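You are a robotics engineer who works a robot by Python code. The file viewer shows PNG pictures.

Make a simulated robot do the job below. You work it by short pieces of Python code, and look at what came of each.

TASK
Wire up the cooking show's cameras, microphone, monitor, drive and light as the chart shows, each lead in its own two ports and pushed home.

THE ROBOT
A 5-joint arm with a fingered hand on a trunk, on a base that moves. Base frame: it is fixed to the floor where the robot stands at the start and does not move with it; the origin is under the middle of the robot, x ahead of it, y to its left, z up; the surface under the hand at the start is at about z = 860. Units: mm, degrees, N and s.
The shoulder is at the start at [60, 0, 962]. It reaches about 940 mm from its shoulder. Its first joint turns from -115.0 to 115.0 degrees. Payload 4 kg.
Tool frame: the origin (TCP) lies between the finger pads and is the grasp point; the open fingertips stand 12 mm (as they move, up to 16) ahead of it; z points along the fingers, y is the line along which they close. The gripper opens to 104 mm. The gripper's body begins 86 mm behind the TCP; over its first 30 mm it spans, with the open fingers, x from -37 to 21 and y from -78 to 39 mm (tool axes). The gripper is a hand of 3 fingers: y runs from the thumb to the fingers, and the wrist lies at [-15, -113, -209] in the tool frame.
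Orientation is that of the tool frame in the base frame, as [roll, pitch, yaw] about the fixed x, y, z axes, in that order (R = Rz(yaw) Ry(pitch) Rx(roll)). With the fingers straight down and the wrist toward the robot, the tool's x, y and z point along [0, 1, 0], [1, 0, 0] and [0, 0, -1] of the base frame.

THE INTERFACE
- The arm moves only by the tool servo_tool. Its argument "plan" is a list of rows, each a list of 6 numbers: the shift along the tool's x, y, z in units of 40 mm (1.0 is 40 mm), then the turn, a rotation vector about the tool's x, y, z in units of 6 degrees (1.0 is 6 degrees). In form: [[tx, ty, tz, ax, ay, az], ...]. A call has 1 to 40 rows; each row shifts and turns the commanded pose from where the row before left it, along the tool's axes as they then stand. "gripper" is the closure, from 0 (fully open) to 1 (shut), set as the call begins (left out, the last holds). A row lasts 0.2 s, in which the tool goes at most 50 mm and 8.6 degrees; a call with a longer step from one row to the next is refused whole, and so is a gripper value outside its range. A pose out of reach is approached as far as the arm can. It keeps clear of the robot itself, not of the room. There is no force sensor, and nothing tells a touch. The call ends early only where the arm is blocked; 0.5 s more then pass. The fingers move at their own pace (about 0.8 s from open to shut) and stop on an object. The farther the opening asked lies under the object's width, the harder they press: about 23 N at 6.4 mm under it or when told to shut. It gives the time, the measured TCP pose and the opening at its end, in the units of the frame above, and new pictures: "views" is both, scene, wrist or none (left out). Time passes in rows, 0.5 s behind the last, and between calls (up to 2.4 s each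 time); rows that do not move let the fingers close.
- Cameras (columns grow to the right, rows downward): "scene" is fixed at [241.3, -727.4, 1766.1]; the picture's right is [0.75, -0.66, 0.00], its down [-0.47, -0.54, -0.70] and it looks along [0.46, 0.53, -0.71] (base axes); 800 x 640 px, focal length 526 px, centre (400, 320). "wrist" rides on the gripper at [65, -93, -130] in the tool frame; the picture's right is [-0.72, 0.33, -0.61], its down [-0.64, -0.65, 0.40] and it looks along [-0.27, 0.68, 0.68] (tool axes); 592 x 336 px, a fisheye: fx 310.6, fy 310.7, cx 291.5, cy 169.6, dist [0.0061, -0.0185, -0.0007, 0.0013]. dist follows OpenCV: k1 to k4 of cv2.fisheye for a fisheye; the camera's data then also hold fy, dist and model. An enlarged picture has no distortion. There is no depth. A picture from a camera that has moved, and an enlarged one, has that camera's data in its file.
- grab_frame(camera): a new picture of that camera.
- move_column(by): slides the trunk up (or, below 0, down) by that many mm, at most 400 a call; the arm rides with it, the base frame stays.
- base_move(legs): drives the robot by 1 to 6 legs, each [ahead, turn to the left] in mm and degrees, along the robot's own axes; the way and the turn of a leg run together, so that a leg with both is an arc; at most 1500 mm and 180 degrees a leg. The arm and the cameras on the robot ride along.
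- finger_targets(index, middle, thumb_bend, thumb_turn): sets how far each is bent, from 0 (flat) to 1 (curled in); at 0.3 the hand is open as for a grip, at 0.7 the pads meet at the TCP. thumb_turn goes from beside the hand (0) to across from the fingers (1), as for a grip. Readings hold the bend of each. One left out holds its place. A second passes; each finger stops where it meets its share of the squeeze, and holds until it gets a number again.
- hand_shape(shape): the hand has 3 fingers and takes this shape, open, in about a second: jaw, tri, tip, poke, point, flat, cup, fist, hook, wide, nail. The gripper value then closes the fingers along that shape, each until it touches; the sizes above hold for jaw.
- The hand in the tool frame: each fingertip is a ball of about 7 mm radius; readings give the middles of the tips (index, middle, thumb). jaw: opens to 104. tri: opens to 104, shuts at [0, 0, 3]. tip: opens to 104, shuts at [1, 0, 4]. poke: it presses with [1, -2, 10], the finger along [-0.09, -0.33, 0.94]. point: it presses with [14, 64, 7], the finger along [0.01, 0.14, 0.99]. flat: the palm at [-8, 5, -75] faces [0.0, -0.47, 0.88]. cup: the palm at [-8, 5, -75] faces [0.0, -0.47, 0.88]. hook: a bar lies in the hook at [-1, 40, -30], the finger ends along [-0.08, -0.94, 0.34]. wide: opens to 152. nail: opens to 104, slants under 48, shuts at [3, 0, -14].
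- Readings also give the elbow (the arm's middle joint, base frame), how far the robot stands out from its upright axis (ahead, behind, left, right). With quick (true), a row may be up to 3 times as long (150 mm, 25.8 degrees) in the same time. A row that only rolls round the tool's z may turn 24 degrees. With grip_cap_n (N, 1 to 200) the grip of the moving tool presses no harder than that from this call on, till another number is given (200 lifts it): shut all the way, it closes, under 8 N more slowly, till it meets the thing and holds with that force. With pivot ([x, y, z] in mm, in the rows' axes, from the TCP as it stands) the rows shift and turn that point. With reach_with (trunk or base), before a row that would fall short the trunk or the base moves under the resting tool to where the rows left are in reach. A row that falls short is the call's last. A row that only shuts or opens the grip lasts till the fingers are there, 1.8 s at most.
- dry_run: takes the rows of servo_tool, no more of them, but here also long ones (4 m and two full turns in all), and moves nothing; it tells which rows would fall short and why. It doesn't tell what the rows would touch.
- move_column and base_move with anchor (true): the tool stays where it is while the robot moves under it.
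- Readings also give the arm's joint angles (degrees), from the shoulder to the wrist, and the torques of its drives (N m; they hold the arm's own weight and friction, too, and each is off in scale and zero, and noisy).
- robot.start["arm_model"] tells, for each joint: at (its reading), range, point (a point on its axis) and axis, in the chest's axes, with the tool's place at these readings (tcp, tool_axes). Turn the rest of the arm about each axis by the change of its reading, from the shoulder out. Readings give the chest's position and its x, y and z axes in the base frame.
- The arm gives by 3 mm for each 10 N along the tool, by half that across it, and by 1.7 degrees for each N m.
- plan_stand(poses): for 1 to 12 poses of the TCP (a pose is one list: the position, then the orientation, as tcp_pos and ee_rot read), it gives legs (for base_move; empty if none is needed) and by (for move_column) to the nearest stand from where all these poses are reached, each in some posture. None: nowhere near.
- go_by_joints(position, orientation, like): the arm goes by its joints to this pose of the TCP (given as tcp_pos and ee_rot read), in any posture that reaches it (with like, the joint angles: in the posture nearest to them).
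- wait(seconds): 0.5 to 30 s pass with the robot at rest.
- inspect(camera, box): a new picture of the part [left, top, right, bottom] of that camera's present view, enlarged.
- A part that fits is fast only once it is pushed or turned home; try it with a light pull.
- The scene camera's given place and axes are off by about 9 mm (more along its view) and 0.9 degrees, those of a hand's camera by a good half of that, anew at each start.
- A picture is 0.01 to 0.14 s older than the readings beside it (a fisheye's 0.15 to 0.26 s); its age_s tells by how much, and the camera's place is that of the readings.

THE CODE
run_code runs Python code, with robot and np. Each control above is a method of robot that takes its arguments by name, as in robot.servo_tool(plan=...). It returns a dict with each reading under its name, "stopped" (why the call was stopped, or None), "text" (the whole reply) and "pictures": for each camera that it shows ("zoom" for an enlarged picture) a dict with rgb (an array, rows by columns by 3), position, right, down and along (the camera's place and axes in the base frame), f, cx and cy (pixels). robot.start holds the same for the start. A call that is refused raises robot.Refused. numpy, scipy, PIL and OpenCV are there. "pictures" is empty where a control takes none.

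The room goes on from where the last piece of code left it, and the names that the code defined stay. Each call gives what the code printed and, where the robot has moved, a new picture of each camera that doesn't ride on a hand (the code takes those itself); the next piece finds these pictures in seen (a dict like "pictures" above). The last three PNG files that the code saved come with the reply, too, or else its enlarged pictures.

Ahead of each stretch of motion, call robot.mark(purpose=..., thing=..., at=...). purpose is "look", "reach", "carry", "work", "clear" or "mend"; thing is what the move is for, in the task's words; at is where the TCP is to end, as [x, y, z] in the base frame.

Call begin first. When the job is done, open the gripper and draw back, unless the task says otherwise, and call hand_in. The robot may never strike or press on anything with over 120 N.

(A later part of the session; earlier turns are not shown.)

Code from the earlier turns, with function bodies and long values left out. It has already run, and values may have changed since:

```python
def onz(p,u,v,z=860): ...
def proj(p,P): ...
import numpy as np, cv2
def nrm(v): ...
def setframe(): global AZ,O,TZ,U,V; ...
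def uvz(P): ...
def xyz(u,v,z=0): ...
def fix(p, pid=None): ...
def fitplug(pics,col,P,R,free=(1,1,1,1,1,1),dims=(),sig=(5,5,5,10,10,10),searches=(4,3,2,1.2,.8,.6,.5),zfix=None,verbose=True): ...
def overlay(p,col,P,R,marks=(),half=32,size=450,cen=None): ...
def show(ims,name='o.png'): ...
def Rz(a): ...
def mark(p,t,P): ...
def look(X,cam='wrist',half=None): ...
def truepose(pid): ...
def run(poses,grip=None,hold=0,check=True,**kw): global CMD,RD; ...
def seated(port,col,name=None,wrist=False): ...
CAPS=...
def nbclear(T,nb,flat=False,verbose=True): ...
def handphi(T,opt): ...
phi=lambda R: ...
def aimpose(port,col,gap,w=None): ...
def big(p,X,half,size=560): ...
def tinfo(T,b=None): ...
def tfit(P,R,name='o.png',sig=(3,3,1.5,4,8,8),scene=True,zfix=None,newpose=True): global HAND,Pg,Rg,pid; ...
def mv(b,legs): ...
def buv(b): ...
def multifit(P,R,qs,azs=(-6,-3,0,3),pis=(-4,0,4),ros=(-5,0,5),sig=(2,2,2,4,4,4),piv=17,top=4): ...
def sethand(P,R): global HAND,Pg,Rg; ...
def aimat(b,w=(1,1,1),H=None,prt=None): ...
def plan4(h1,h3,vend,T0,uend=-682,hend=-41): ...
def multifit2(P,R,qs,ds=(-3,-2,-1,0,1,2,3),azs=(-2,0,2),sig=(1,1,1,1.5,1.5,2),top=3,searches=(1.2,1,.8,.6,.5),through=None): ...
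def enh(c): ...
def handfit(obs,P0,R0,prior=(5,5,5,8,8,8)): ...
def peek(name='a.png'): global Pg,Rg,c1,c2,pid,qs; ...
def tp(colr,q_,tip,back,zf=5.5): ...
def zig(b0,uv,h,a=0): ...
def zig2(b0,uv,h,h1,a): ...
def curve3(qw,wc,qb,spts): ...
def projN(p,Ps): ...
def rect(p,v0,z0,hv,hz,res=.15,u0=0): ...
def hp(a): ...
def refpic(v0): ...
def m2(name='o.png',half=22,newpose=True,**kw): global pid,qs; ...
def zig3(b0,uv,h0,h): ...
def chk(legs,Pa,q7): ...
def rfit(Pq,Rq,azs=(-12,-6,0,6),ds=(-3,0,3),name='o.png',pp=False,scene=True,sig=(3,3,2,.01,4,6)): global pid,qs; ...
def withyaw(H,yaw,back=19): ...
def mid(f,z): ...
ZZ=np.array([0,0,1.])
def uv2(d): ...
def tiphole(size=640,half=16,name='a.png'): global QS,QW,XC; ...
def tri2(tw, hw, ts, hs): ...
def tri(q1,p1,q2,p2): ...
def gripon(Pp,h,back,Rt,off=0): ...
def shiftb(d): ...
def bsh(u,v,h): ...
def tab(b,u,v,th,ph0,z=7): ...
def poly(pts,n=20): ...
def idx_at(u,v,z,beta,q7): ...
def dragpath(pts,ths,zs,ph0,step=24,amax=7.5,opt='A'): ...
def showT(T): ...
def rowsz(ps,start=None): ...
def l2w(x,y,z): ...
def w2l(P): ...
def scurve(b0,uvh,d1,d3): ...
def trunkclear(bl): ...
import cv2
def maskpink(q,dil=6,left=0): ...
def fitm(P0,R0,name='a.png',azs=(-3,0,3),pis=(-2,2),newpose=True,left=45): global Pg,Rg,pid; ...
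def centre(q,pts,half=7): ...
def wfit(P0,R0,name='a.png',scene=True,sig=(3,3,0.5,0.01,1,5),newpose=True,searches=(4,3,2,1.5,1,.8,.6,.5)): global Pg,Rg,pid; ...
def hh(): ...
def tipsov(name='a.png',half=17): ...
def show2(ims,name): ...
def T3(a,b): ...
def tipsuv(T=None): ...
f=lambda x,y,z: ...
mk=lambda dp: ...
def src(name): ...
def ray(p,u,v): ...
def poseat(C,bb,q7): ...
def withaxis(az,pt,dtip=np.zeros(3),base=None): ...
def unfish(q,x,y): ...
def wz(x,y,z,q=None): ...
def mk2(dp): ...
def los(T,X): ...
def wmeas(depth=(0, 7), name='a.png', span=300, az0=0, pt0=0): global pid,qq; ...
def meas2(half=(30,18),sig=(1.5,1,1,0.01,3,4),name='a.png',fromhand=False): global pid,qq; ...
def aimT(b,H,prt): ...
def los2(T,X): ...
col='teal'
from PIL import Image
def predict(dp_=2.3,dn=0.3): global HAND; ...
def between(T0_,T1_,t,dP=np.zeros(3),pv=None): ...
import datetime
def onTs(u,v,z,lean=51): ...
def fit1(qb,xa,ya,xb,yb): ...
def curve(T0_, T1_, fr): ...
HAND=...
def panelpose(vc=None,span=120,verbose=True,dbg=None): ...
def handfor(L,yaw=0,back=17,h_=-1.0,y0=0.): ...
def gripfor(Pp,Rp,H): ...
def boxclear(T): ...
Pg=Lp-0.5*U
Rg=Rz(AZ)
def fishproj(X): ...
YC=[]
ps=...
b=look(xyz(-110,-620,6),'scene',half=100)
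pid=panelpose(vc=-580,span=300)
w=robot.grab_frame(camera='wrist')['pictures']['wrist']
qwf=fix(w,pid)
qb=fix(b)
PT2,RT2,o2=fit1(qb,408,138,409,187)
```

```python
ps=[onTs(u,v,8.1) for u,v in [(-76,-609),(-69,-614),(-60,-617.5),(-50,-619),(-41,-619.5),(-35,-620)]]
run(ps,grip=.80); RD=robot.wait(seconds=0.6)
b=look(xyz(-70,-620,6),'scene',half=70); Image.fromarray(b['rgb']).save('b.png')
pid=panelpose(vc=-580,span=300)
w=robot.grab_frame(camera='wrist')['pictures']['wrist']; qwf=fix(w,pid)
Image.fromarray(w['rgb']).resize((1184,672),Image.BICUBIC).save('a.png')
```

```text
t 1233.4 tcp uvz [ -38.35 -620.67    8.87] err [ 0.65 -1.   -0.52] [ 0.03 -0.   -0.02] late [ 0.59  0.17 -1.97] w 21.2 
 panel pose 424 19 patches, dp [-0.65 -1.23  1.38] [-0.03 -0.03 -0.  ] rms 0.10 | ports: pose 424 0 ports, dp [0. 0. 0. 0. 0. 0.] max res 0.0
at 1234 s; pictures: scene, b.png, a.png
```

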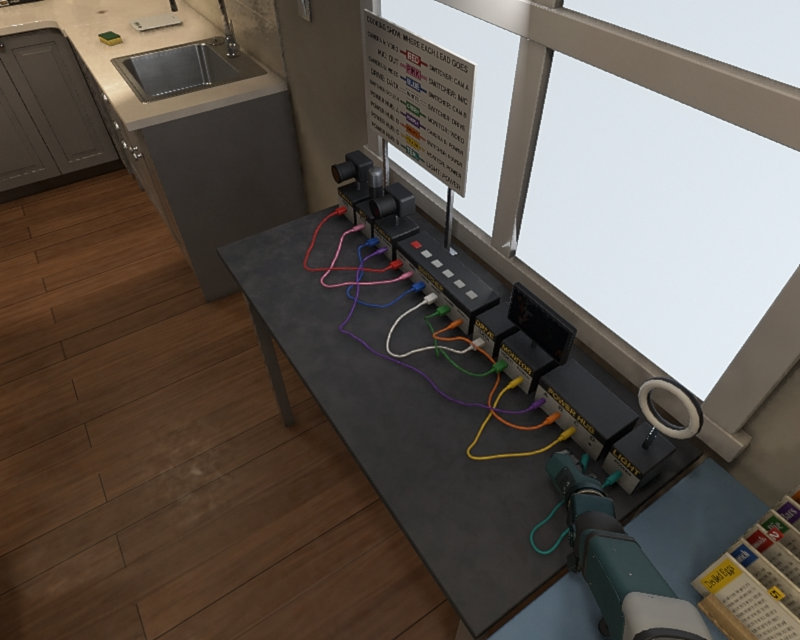

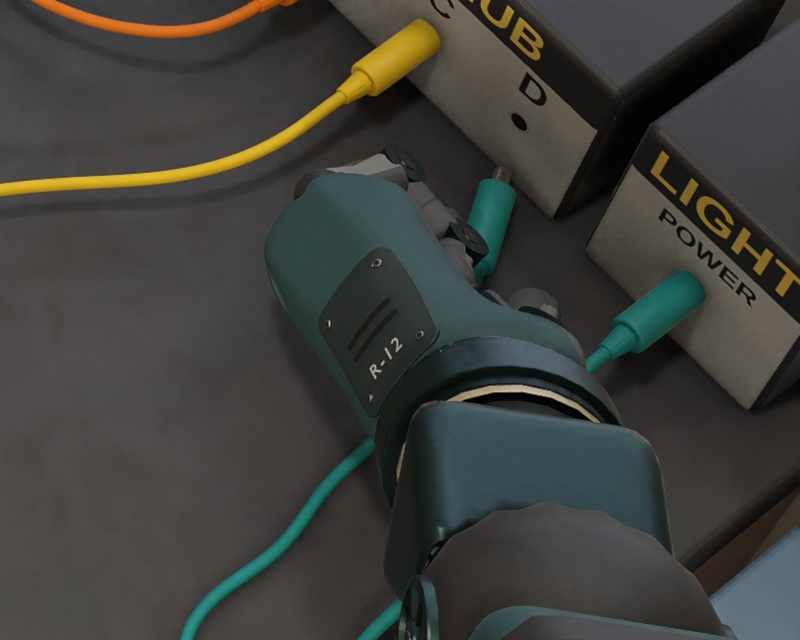

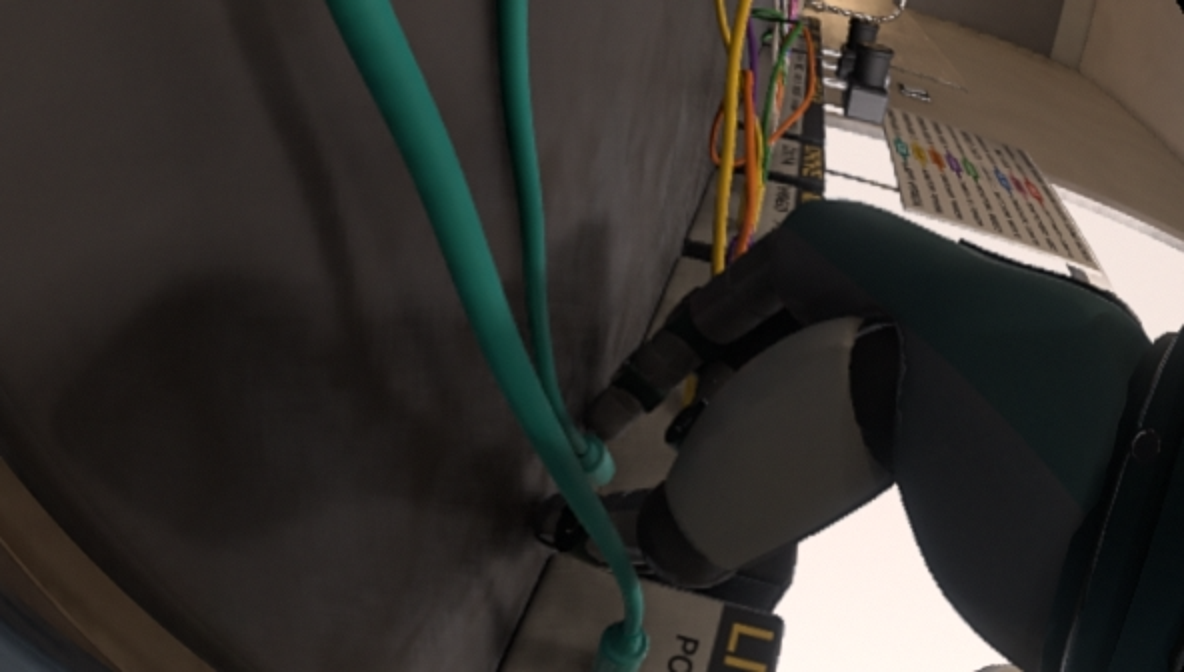

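```python
qb=fix(b)
A=onz(qb,498,190,TZ+6); B=onz(qb,480,258,TZ+6); d=nrm(A-B); az=np.degrees(np.arctan2(d[1],d[0]))-AZ; print(uvz(A),az)
wfit(A,Rz(AZ+az),sig=(3,3,0.3,0.01,1,8),newpose=False); print('TIP',uvz(Pg+9*Rg[:,0]))
for x,y in [(372,445),(320,492),(280,545),(225,588),(190,632),(385,618)]: print(uvz(onz(qb,x,y,TZ+2.2)).round(0)[:2],end=' ')
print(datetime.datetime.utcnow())
```

```text
[  -8.42 -604.19    6.  ] 30.617738579809014
 fit teal n [55, 69] inl [48, 69] med [0.08, 0.04] d [-0.48  0.56  0.01  0.    0.37 -1.74] sd [0.11 0.02 0.06 0.24 0.14]
uvz [  -8.89 -604.35    5.91] az 28.9 pitch -0.4 roll -0.0  in hand: lean 51.5 yaw 26.4 [-16.1  16.2  26.8]
 tips (back, y, above axis) [[24.8, 0.0, 0.8], [41.6, -34.8, 2.8]]
 tips apart 34.8 [-0.61, -16.83, 1.23, -4.02, 0.06, -0.58, -0.05]
TIP [  -1.01 -600.      5.85]
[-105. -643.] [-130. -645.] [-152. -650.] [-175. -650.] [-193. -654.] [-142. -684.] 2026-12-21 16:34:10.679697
at 1234 s; pictures: a.png
```

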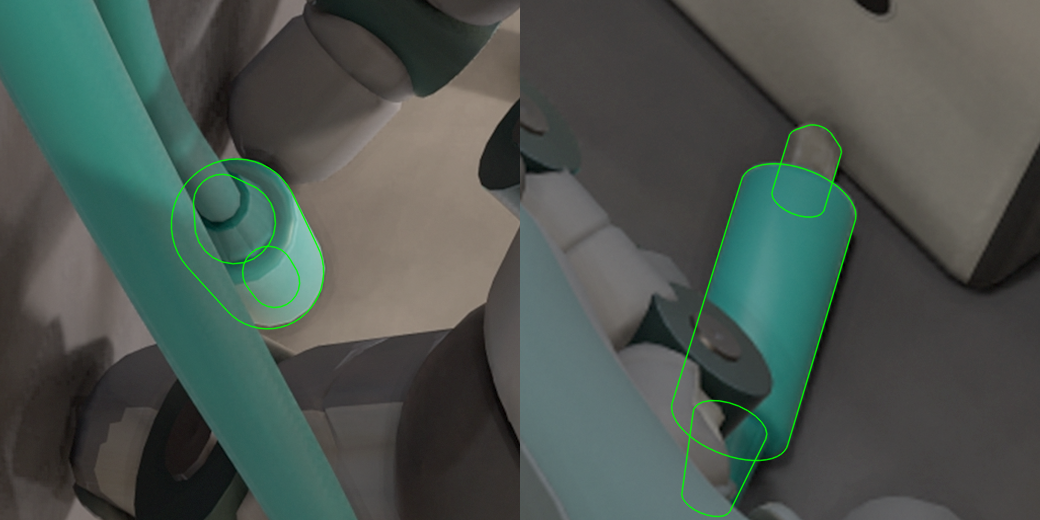

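```python
print(nbclear(onTs(-17,-619,8.1),'light'),boxclear(onTs(-17,-619,8.1)))
ps=[onTs(u,v,8.1) for u,v in [(-31,-618),(-26,-618),(-21,-618.5),(-17,-619)]]
run(ps,grip=.85); RD=robot.wait(seconds=0.6)
pid=panelpose(vc=-580,span=300)
b=look(xyz(-30,-620,6),'scene',half=40); Image.fromarray(b['rgb']).save('b.png')
w=robot.grab_frame(camera='wrist')['pictures']['wrist']; qwf=fix(w,pid)
Image.fromarray(w['rgb']).resize((1184,672),Image.BICUBIC).save('c.png')
wfit(xyz(-9.5,-615,5.9),Rz(AZ+14),sig=(2,3,0.3,0.01,1,8),newpose=False); print('TIP',uvz(Pg+9*Rg[:,0]))
```

```text
{'body': (np.float64(6.3), 'th2'), 'boot': (np.float64(3.8), 'th2'), 'cord': (np.float64(1.2), 'th3'), 'table': (np.float64(-1.5), 'th1')} (9.4, 'th1')
t 1235.2 tcp uvz [ -21.93 -620.5     8.65] err [-0.94 -1.89 -0.74] [-0.    0.07  0.  ] late [-1.88 -1.17 -1.59] w 21.6 
 panel pose 425 2 patches, dp [ 0.79 -1.09  1.68] [-0.01  0.    0.  ] rms 0.05 | ports: pose 425 0 ports, dp [0. 0. 0. 0. 0. 0.] max res 0.0
 panel pose 426 25 patches, dp [ 1.33 -0.95  1.66] [-0.11 -0.02  0.01] rms 0.07 | ports: pose 426 0 ports, dp [0. 0. 0. 0. 0. 0.] max res 0.0
 fit teal n [62, 22] inl [53, 22] med [0.1, 0.06] d [ 0.06 -0.79  0.24  0.   -0.06  3.74] sd [0.17 0.07 0.06 0.27 0.33]
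uvz [  -9.52 -614.81    6.15] az 17.7 pitch 0.1 roll -0.0  in hand: lean 50.9 yaw 16.1 [-3.9  6.2 11.2]
 tips (back, y, above axis) [[4.8, 10.0, 0.7], [15.1, -23.9, 2.3]]
 tips apart 33.9 [0.2, -15.82, 1.3, -3.96, 0.09, -0.31, -0.04]
TIP [  -0.95 -612.07    6.16]
at 1236 s; pictures: scene, b.png, c.png, a.png
```

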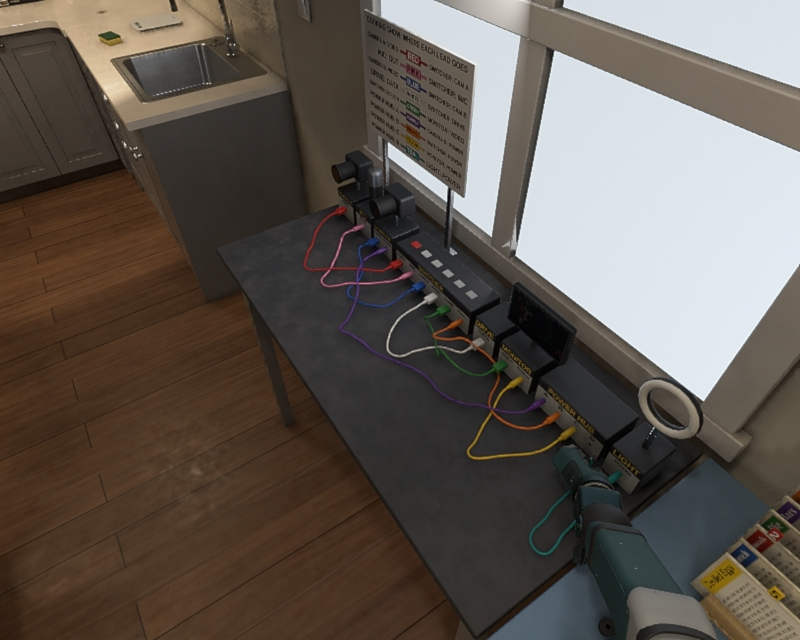

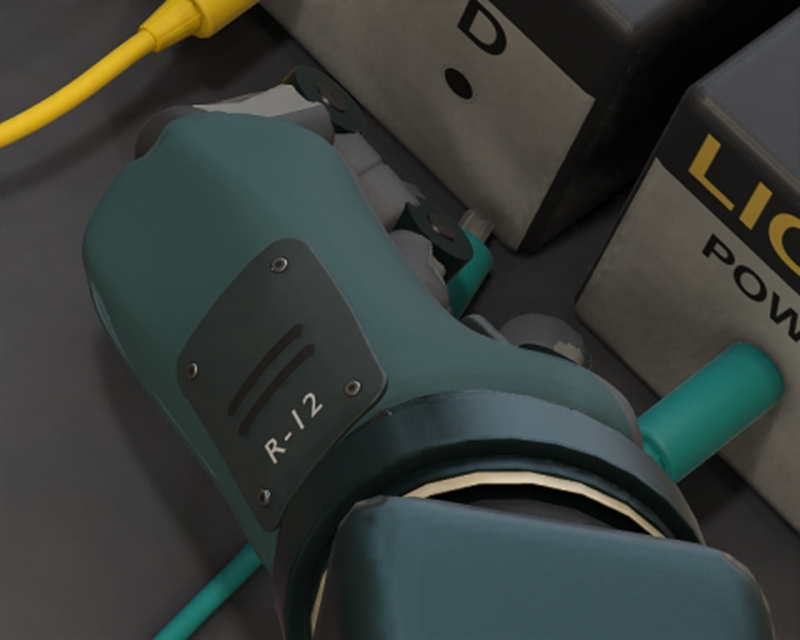

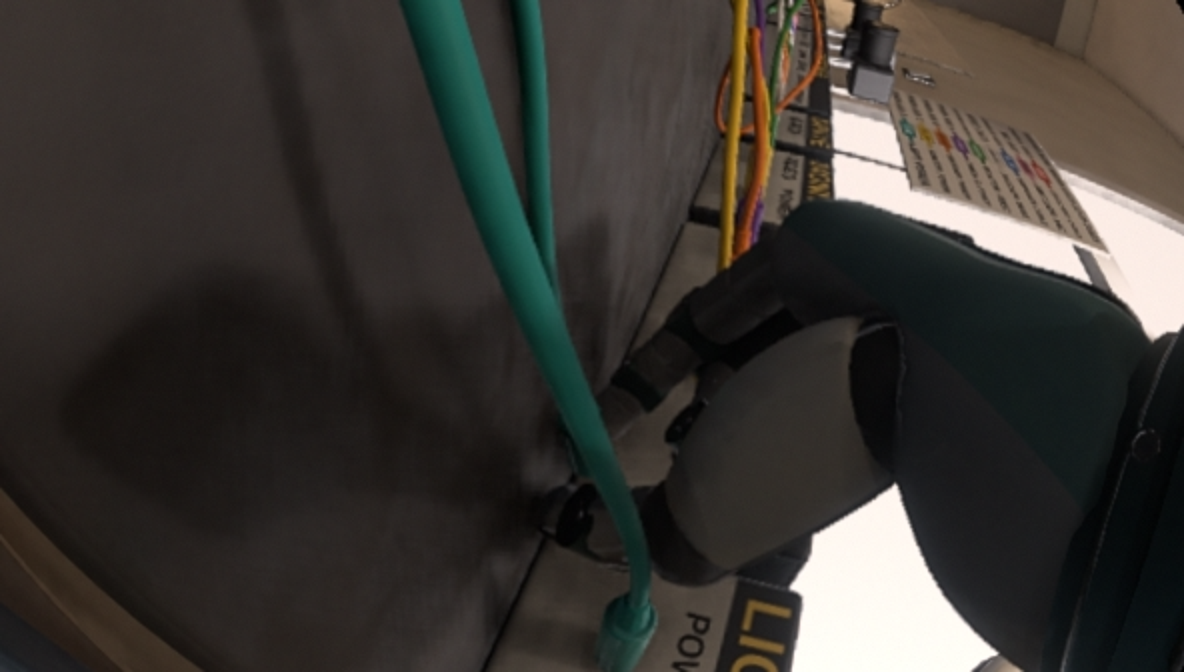

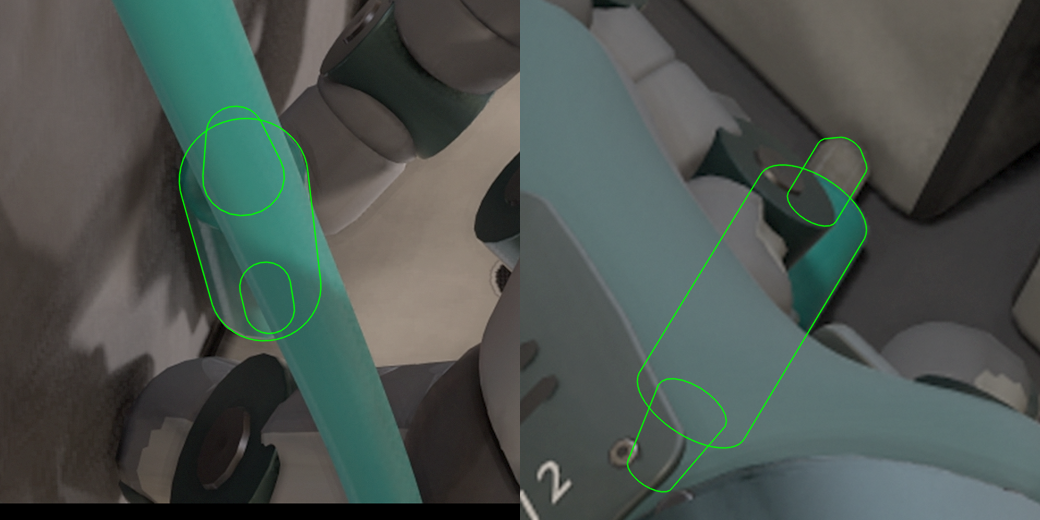

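```python
print(RD['text']); ims=seated('light','teal'); show(ims,'a.png')
```

```text
time: 1235.8
tcp_pos: [820.0, -609.4, 870.2]
ee_rot: [-179.8, 51.1, 173.2]
gripper_width: 22.3
shape: tip
bend: [0.62, 0.93, 0.61, 1.0]
fingertips: [[0.5, 16.2, 4.6], [-8.7, -2.8, -47.4], [-0.2, -17.7, 2.9]]
joint angles: [16.9, 56.5, 0.0, 77.3, 0.0, -13.5, -64.1]
joint torques: [0.2, -15.82, 1.3, -3.96, 0.09, -0.31, -0.04]
elbow: [431.6, -875.6, 1234.3]
trunk travel left (down, up): [-589.0, 401.0]
robot x, y, heading: [151.2, -1107.5, 54.1]
stands out: [827.0, 286.0, 326.0, 326.0]
chest position: [151.3, -1105.4, 1074.6]
chest axes: [[0.5869, 0.8097, 0.0001], [-0.8097, 0.5869, -0.0001], [-0.0002, 0.0, 1.0]]
light teal uvz [  -0.33 -667.39   31.28] az 0.9 pitch 0.0 roll -0.0
at 1236 s; pictures: a.png
```

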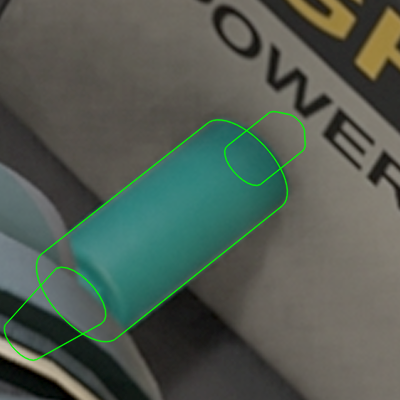

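```python
ps=[onTs(u,v,z) for u,v,z in [(-21,-619,8.7),(-27,-620.5,8.7),(-31.5,-621.5,8.5)]]
mark('reach','teal lead, plug for hub port D',ps[-1][0])
run(ps,grip=.85); RD=robot.wait(seconds=0.5); print(RD['fingertips'],RD['joint torques'])
pid=panelpose(vc=-580,span=300)
q=fix(look(xyz(-18,-615,6),'scene',half=12))
P,R=fitplug([q],col,xyz(-9.3,-612,5.9),Rz(AZ+21),sig=(2,3,0.1,0.01,.5,8),searches=(4,3,2,1.5,1,.8,.6,.5))[:2]; sethand(P,R); print('TIP',uvz(Pg+9*Rg[:,0]))
qw=fix(look(P-18*R[:,0],half=46),pid)
show([overlay(qw,col,P,R,half=28,size=520),overlay(q,col,P,R,half=28,size=520)],'a.png')
```

```text
t 1236.9 tcp uvz [ -34.59 -620.32   10.72] err [0.9  0.83 0.93] [-0.01  0.07  0.02] late [-0.78  0.26  0.39] w 21.1 
[[0.5, 16.2, 4.6], [-8.7, -2.8, -47.4], [-0.4, -19.5, 2.9]] [-0.75, -16.59, 1.29, -4.31, 0.04, -0.47, -0.05]
 panel pose 427 4 patches, dp [-0.68 -2.2  -0.42] [-0.01 -0.    0.  ] rms 0.10 | ports: pose 427 0 ports, dp [0. 0. 0. 0. 0. 0.] max res 0.0
 panel pose 428 22 patches, dp [ 0.34 -1.79 -0.35] [-0.04 -0.03  0.01] rms 0.08 | ports: pose 428 0 ports, dp [0. 0. 0. 0. 0. 0.] max res 0.0
 fit teal n [52] inl [52] med [0.04] d [-1.19 -0.85 -0.    0.    0.04 -4.79] sd [0.14 0.04 0.1  0.5  0.24]
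uvz [  -9.71 -614.41    5.89] az 16.2 pitch -0.0 roll -0.0  in hand: lean 51.0 yaw 13.9 [-12.    7.   22.3]
 tips (back, y, above axis) [[18.8, 9.2, 1.4], [28.1, -26.5, 3.2]]
TIP [  -1.07 -611.89    5.88]
at 1237 s; pictures: scene, a.png
```

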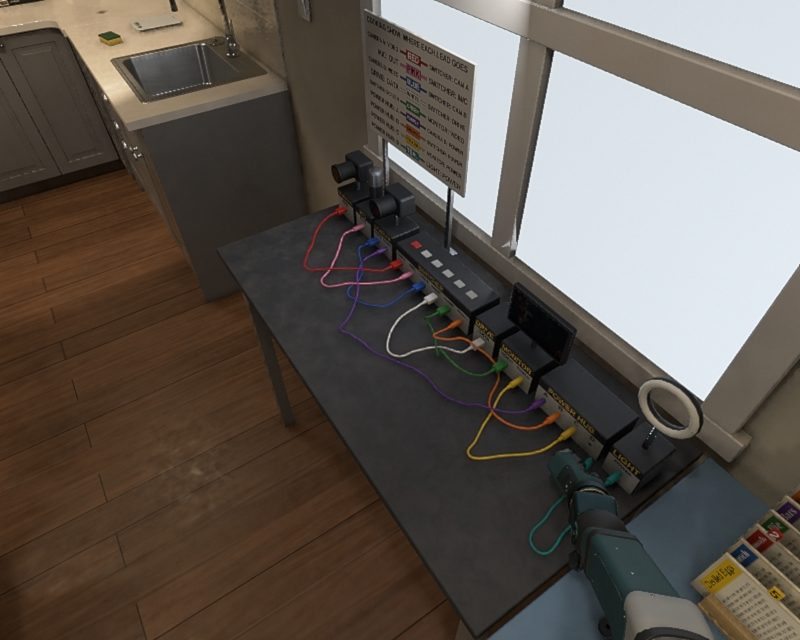

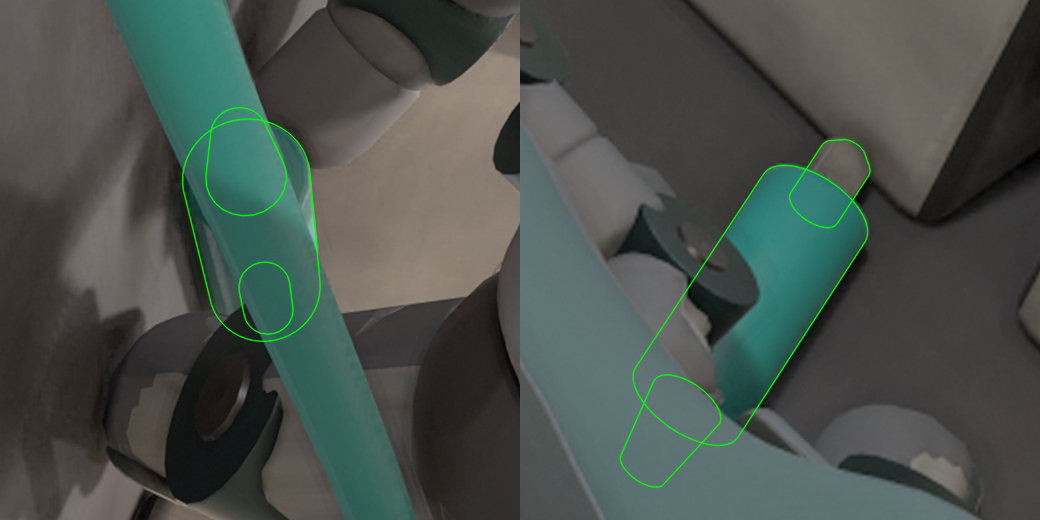

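```python
run([onTs(-32,-620.5,7.3)])
run([],grip=.935,hold=4,grip_cap_n=8); print(RD['fingertips'])
assert RD['gripper_width']<12
ps=[onTs(u,v,7.3) for u,v in [(-29.5,-619.5),(-27.3,-617),(-25.3,-614.5),(-23.8,-612.5),(-25.3,-612.3)]]
mark('work','teal lead, plug turned in line with hub port D',ps[-1][0])
run(ps); RD=robot.wait(seconds=0.5); print(RD['fingertips'],RD['joint torques'])
pid=panelpose(vc=-580,span=300)
wfit(xyz(-9.5,-612.5,5.9),Rz(AZ+5),sig=(2,3,0.3,0.01,1,6),newpose=False); print('TIP',uvz(Pg+9*Rg[:,0]),'hh',hh())
```

```text
t 1237.9 tcp uvz [ -35.91 -620.72    8.78] err [ 0.08 -0.56  0.2 ] [-0.06  0.06 -0.02] late [-1.47  1.07 -1.05] w 22.3 
t 1243.7 tcp uvz [ -36.05 -620.68    8.85] err [-0.06 -0.52  0.26] [-0.09  0.05  0.01] late [-1.4   1.04 -1.08] w 21.9 
[[0.5, 16.2, 4.6], [-8.7, -2.8, -47.4], [0.3, -18.7, 3.0]]
Traceback (most recent call last):
  File "code706", line 3, in <module>
    assert RD['gripper_width']<12
           ^^^^^^^^^^^^^^^^^^^^^^
AssertionError
at 1244 s; pictures: scene
```

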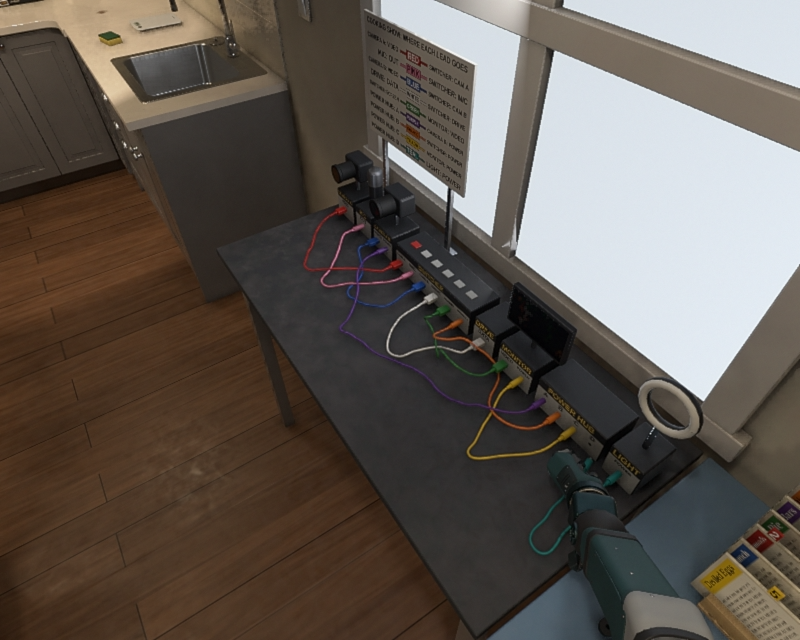

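```python
print(RD['text'])
run([onTs(-32,-617.5,8.4)],grip=.76); RD=robot.wait(seconds=0.5); print(RD['fingertips'],RD['bend'])
w=robot.grab_frame(camera='wrist')['pictures']['wrist']
Image.fromarray(w['rgb']).resize((1184,672),Image.BICUBIC).save('c.png')
```

```text
time: 1243.7
tcp_pos: [805.1, -609.7, 870.1]
ee_rot: [-179.9, 51.0, 173.8]
gripper_width: 21.9
shape: tip
bend: [0.62, 0.93, 0.62, 1.0]
fingertips: [[0.5, 16.2, 4.6], [-8.7, -2.8, -47.4], [0.3, -18.7, 3.0]]
joint angles: [16.2, 54.9, 0.0, 80.5, 0.0, -15.2, -64.1]
joint torques: [-0.88, -15.45, 1.37, -3.64, 0.08, -0.27, -0.02]
elbow: [424.4, -873.4, 1235.9]
joints allow a turn about the tool's z of: [0.0, 0.0]
trunk travel left (down, up): [-589.0, 401.0]
robot x, y, heading: [151.2, -1107.5, 54.1]
stands out: [820.0, 286.0, 326.0, 326.0]
chest position: [151.3, -1105.5, 1074.6]
chest axes: [[0.5869, 0.8097, 0.0002], [-0.8097, 0.5869, -0.0001], [-0.0002, -0.0001, 1.0]]
t 1246.5 tcp uvz [ -35.09 -617.27    9.99] err [ 0.9 -0.1  0.3] [-0.03  0.11  0.02] late [ 0.13 -0.01 -0.65] w 25.8 
[[0.5, 19.7, 4.4], [-8.7, -2.8, -47.4], [-0.7, -20.6, 2.6]] [0.6, 0.93, 0.6, 1.0]
at 1247 s; pictures: scene, c.png
```

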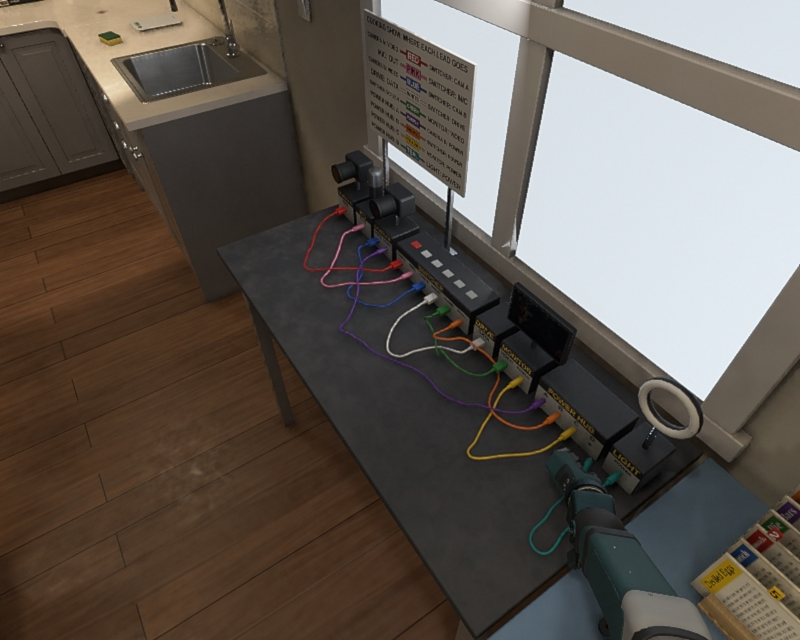

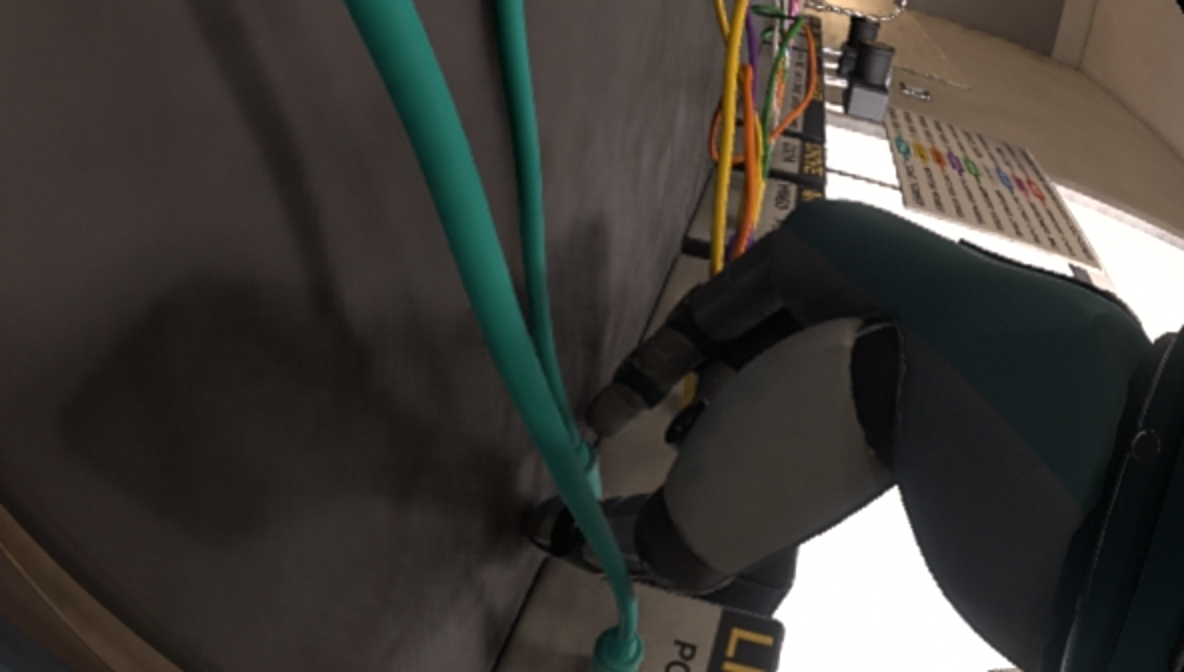

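```python
run([onTs(-32,-619.5,7.6)])
run([],grip=.935,hold=3,grip_cap_n=8); print(RD['fingertips'],RD['bend'])
pid=panelpose(vc=-580,span=300)
wfit(xyz(-9.7,-614,5.9),Rz(AZ+15),sig=(2,3,0.3,0.01,1,6),newpose=False); print('TIP',uvz(Pg+9*Rg[:,0]),'hh',hh())
```

```text
t 1247.7 tcp uvz [ -37.7  -618.71    8.8 ] err [-1.7   0.45 -0.09] [-0.2   0.11  0.17] late [-1.67  1.29 -1.34] w 26.0 
t 1249.0 tcp uvz [ -36.17 -618.81    9.86] err [-0.18  0.35  0.97] [ 0.11 -0.1   0.06] late [ 0.03  0.71 -0.37] w 10.7 
[[0.9, 11.1, 3.7], [-8.0, -3.5, -50.7], [-0.5, -11.4, 2.3]] [0.67, 0.96, 0.66, 1.0]
 panel pose 429 21 patches, dp [ 0.2  -1.31  0.29] [-0.06 -0.03 -0.  ] rms 0.10 | ports: pose 429 0 ports, dp [0. 0. 0. 0. 0. 0.] max res 0.0
 fit teal n [29, 44] inl [25, 44] med [0.04, 0.06] d [-0.56 -0.25 -0.13  0.   -0.46 -3.82] sd [0.14 0.05 0.08 0.42 0.32]
uvz [  -9.95 -615.36    5.89] az 11.2 pitch 0.5 roll 0.0  in hand: lean 50.7 yaw 8.7 [-13.1   3.7  23.1]
 tips (back, y, above axis) [[22.5, 7.4, 1.4], [26.1, -15.1, 3.4]]
 tips apart 22.5 [-0.22, -15.23, 1.12, -3.42, 0.06, -0.1, -0.04]
TIP [  -1.12 -613.61    5.96] hh 1.7732388177400729
at 1249 s; pictures: scene, a.png
```

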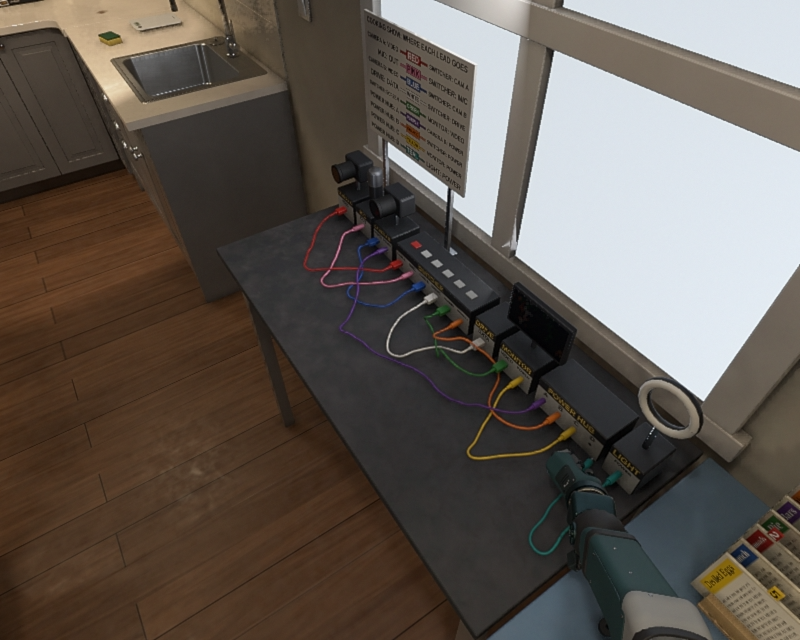

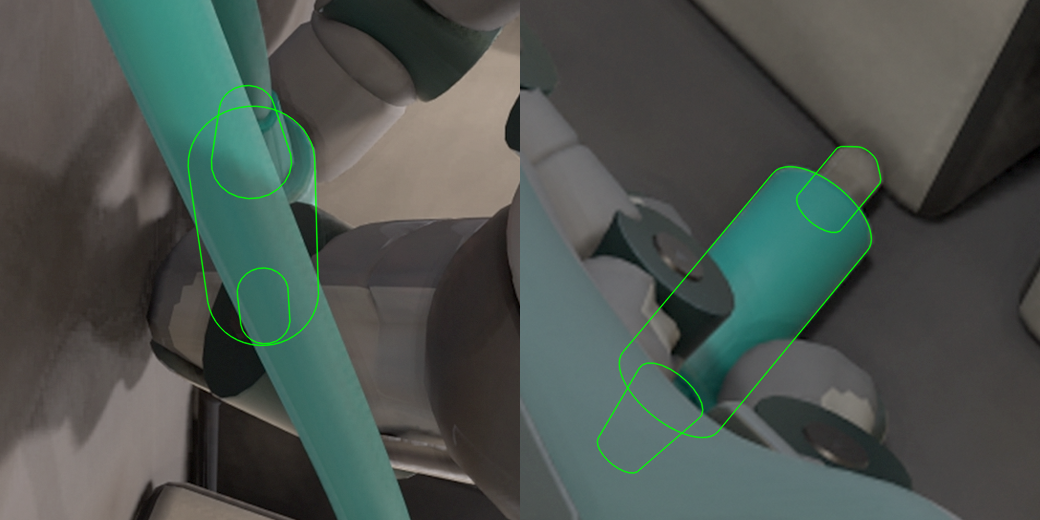

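```python
ps=[onTs(u,v,7.4) for u,v in [(-29,-618.5),(-26.7,-616.5),(-24.7,-614.5),(-23.3,-613.2),(-25.0,-613.0)]]
mark('work','teal lead, plug turned in line with hub port D',ps[-1][0])
run(ps); RD=robot.wait(seconds=0.5); print(RD['fingertips'],RD['joint torques'])
pid=panelpose(vc=-580,span=300)
q=fix(look(xyz(-18,-615,6),'scene',half=12))
P,R=fitplug([q],col,xyz(-9.7,-614,5.9),Rz(AZ+3),sig=(2,3,0.1,0.01,.5,6),searches=(4,3,2,1.5,1,.8,.6,.5))[:2]; sethand(P,R); print('TIP',uvz(Pg+9*Rg[:,0]),'hh',hh())
qw=fix(look(P-18*R[:,0],half=46),pid)
show([overlay(qw,col,P,R,half=28,size=520),overlay(q,col,P,R,half=28,size=520)],'a.png')
```

```text
t 1250.3 tcp uvz [ -29.37 -611.64    9.42] err [-0.37  1.02  0.73] [-0.09 -0.02  0.15] late [-0.02  0.99 -0.52] w 11.3 
[[1.4, 9.6, 2.8], [-8.9, -2.0, -58.2], [-0.8, -10.7, 2.1]] [0.41, -15.48, 1.24, -4.03, 0.07, -0.4, -0.06]
 panel pose 430 3 patches, dp [ 0.05 -2.74  0.9 ] [ 0.02 -0.01 -0.  ] rms 0.22 | ports: pose 430 0 ports, dp [0. 0. 0. 0. 0. 0.] max res 0.0
 panel pose 431 22 patches, dp [ 0.68 -2.43  0.82] [ 0.04 -0.03 -0.11] rms 0.13 | ports: pose 431 0 ports, dp [0. 0. 0. 0. 0. 0.] max res 0.0
 fit teal n [26] inl [26] med [0.06] d [ 0.06 -0.33 -0.    0.    0.04  4.22] sd [0.15 0.26 0.1  0.5  1.27]
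uvz [  -9.72 -613.23    5.89] az 7.2 pitch -0.0 roll 0.0  in hand: lean 51.1 yaw 4.8 [-8.5  0.  17.5]
 tips (back, y, above axis) [[16.8, 9.6, 1.5], [17.7, -10.7, 3.7]]
TIP [  -0.79 -612.1     5.88] hh 1.697126426811957
at 1251 s; pictures: scene, a.png
```

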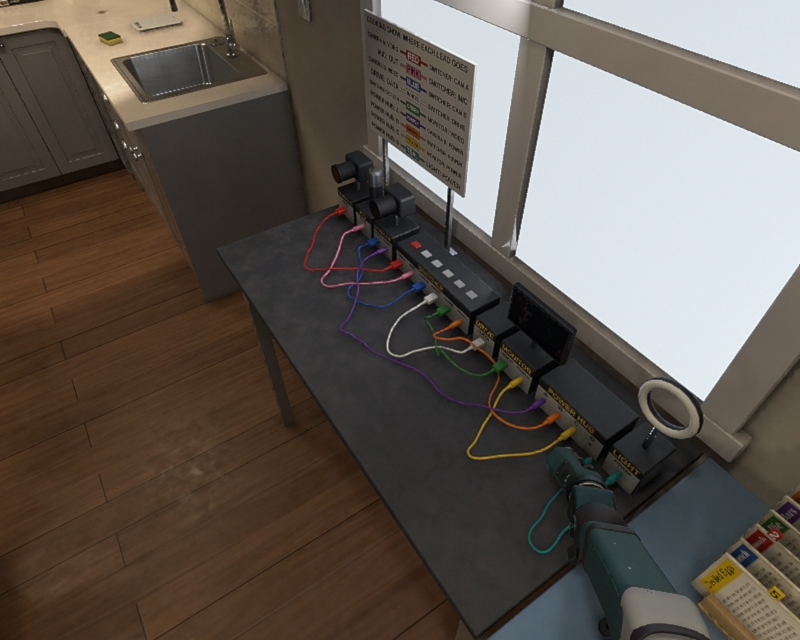

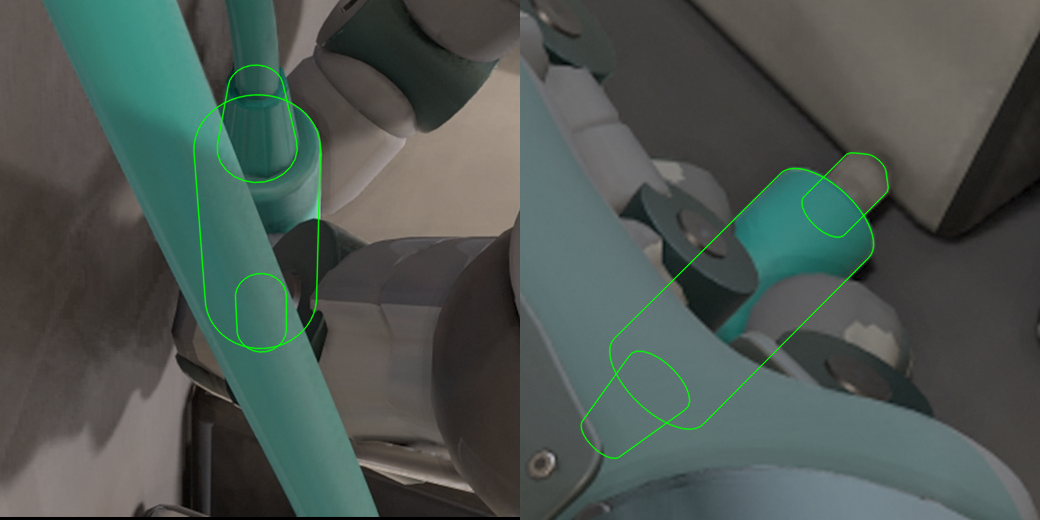

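```python
b=look(xyz(-95,-550,25),'scene',half=40); qb=fix(b); im=b['rgb'].copy()
for p in YC: c=proj(qb,xyz(*p)); cv2.circle(im,(int(c[0]),int(c[1])),4,(255,0,0),-1)
c=proj(qb,xyz(-92,-551.2,26)); cv2.circle(im,(int(c[0]),int(c[1])),4,(0,0,255),-1)
Image.fromarray(im).save('b.png')
```

```text
at 1251 s; pictures: b.png
```

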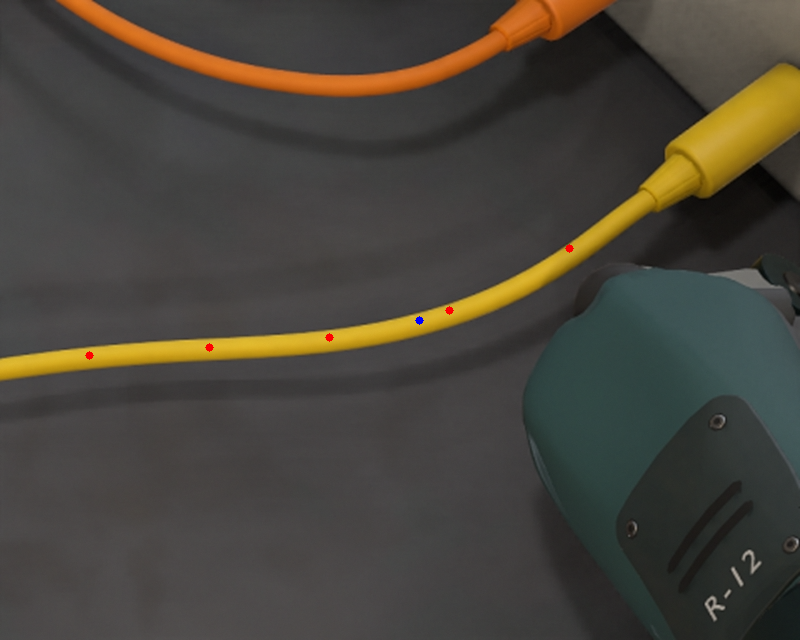

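```python
ps=[onTs(u,v,z) for u,v,z in [(-26.5,-613,11.5),(-31,-611,21),(-40,-605,32),(-53,-594,41),(-68,-578,45),(-82,-562,44),(-90.5,-553,39),(-92,-551.3,29),(-92,-551.3,19),(-92,-551.3,12),(-92,-551.3,8.6)]]
print(rowsz(ps))
mark('carry','teal lead, plug onto the yellow cord for a deeper grip',ps[-1][0])
run(ps); RD=robot.wait(seconds=0.5); print(RD['fingertips'],RD['joint torques'])
pid=panelpose(vc=-540,span=300)
Pt,Rt=truepose(pid)
wfit(Pt+Rt@HAND[0]+2.5*ZZ,Rt@HAND[1],sig=(3,3,3,0.01,8,6),newpose=False); print('hh',hh())
b=look(xyz(-80,-560,10),'scene',half=60); Image.fromarray(b['rgb']).save('b.png')
```

```text
(array([0.1, 0.3, 0.8, 1.3, 1.6, 1.6, 0.9, 0.2, 0. , 0. , 0. ]), array([ 4.4, 10.7, 15.4, 19.2, 22.2, 21.2, 13.3, 10.3, 10. ,  7. ,  3.4]))
t 1253.4 tcp uvz [ -96.28 -551.44   10.92] err [-0.28 -0.01  1.03] [ 0.01 -0.13  0.09] late [-0.23  1.43 -1.42] w 8.8 
[[1.0, 10.8, 4.0], [-8.0, -2.0, -57.1], [-0.7, -11.1, 2.8]] [0.97, -15.17, 1.4, -3.48, 0.07, -0.18, -0.06]
 panel pose 432 7 patches, dp [ 0.22 -1.51  0.5 ] [-0.04 -0.01 -0.01] rms 0.05 | ports: pose 432 0 ports, dp [0. 0. 0. 0. 0. 0.] max res 0.0
 panel pose 433 7 patches, dp [ 0.33 -1.39  0.52] [-0.02 -0.01 -0.01] rms 0.05 | ports: pose 433 0 ports, dp [0. 0. 0. 0. 0. 0.] max res 0.0
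 panel pose 434 7 patches, dp [ 0.37 -1.36  0.52] [-0.03 -0.01 -0.01] rms 0.05 | ports: pose 434 0 ports, dp [0. 0. 0. 0. 0. 0.] max res 0.0
 fit teal n [20, 34] inl [19, 32] med [0.02, 0.08] d [ 3.62  1.75 -2.41  0.    4.71 -3.15] sd [0.25 0.11 0.19 0.87 0.44]
uvz [ -74.18 -548.18    5.89] az 10.8 pitch -4.7 roll -0.2  in hand: lean 55.8 yaw 1.7 [-9.8  1.2 20.9]
 tips (back, y, above axis) [[19.8, 9.6, 0.6], [20.5, -12.3, 2.7]]
 tips apart 21.9 [0.97, -15.17, 1.4, -3.48, 0.07, -0.18, -0.06]
hh 1.160498949860515
at 1255 s; pictures: scene, a.png, b.png
```

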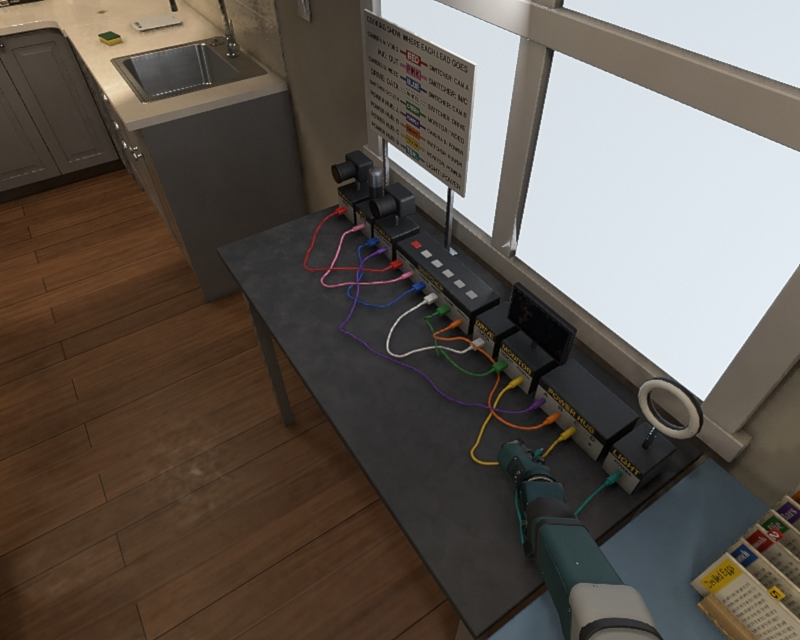

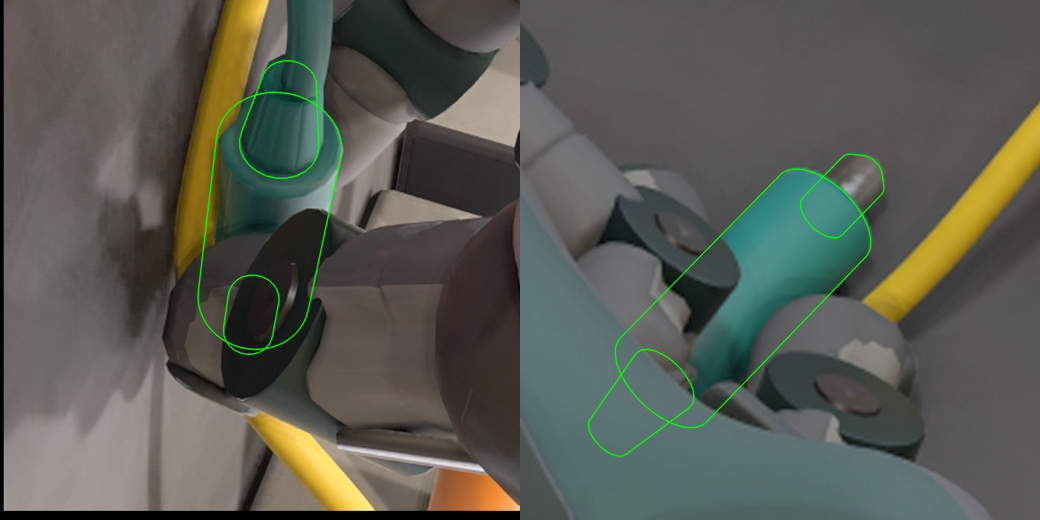

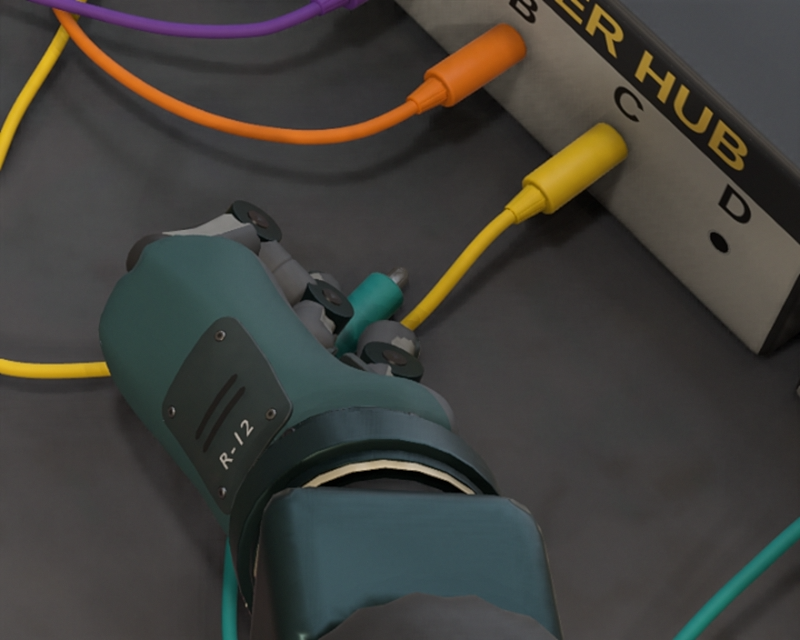

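```python
b=look(xyz(-150,-470,6),'scene',half=50); qb=fix(b); im=b['rgb'].copy()
for u in range(-200,-99,20):
    for v in range(-520,-419,20):
        c=proj(qb,xyz(u,v,4)); cv2.circle(im,(int(c[0]),int(c[1])),2,(255,255,255),-1)
        if u%40==0 and v%40==0: cv2.putText(im,'%d,%d'%(u,v),(int(c[0])+3,int(c[1])),0,.4,(255,255,255))
Image.fromarray(im).save('b.png')
w=robot.grab_frame(camera='wrist')['pictures']['wrist']; qwf=fix(w,pid)
Image.fromarray(w['rgb']).resize((1184,672),Image.BICUBIC).save('c.png')
```

```text
at 1255 s; pictures: b.png, c.png
```

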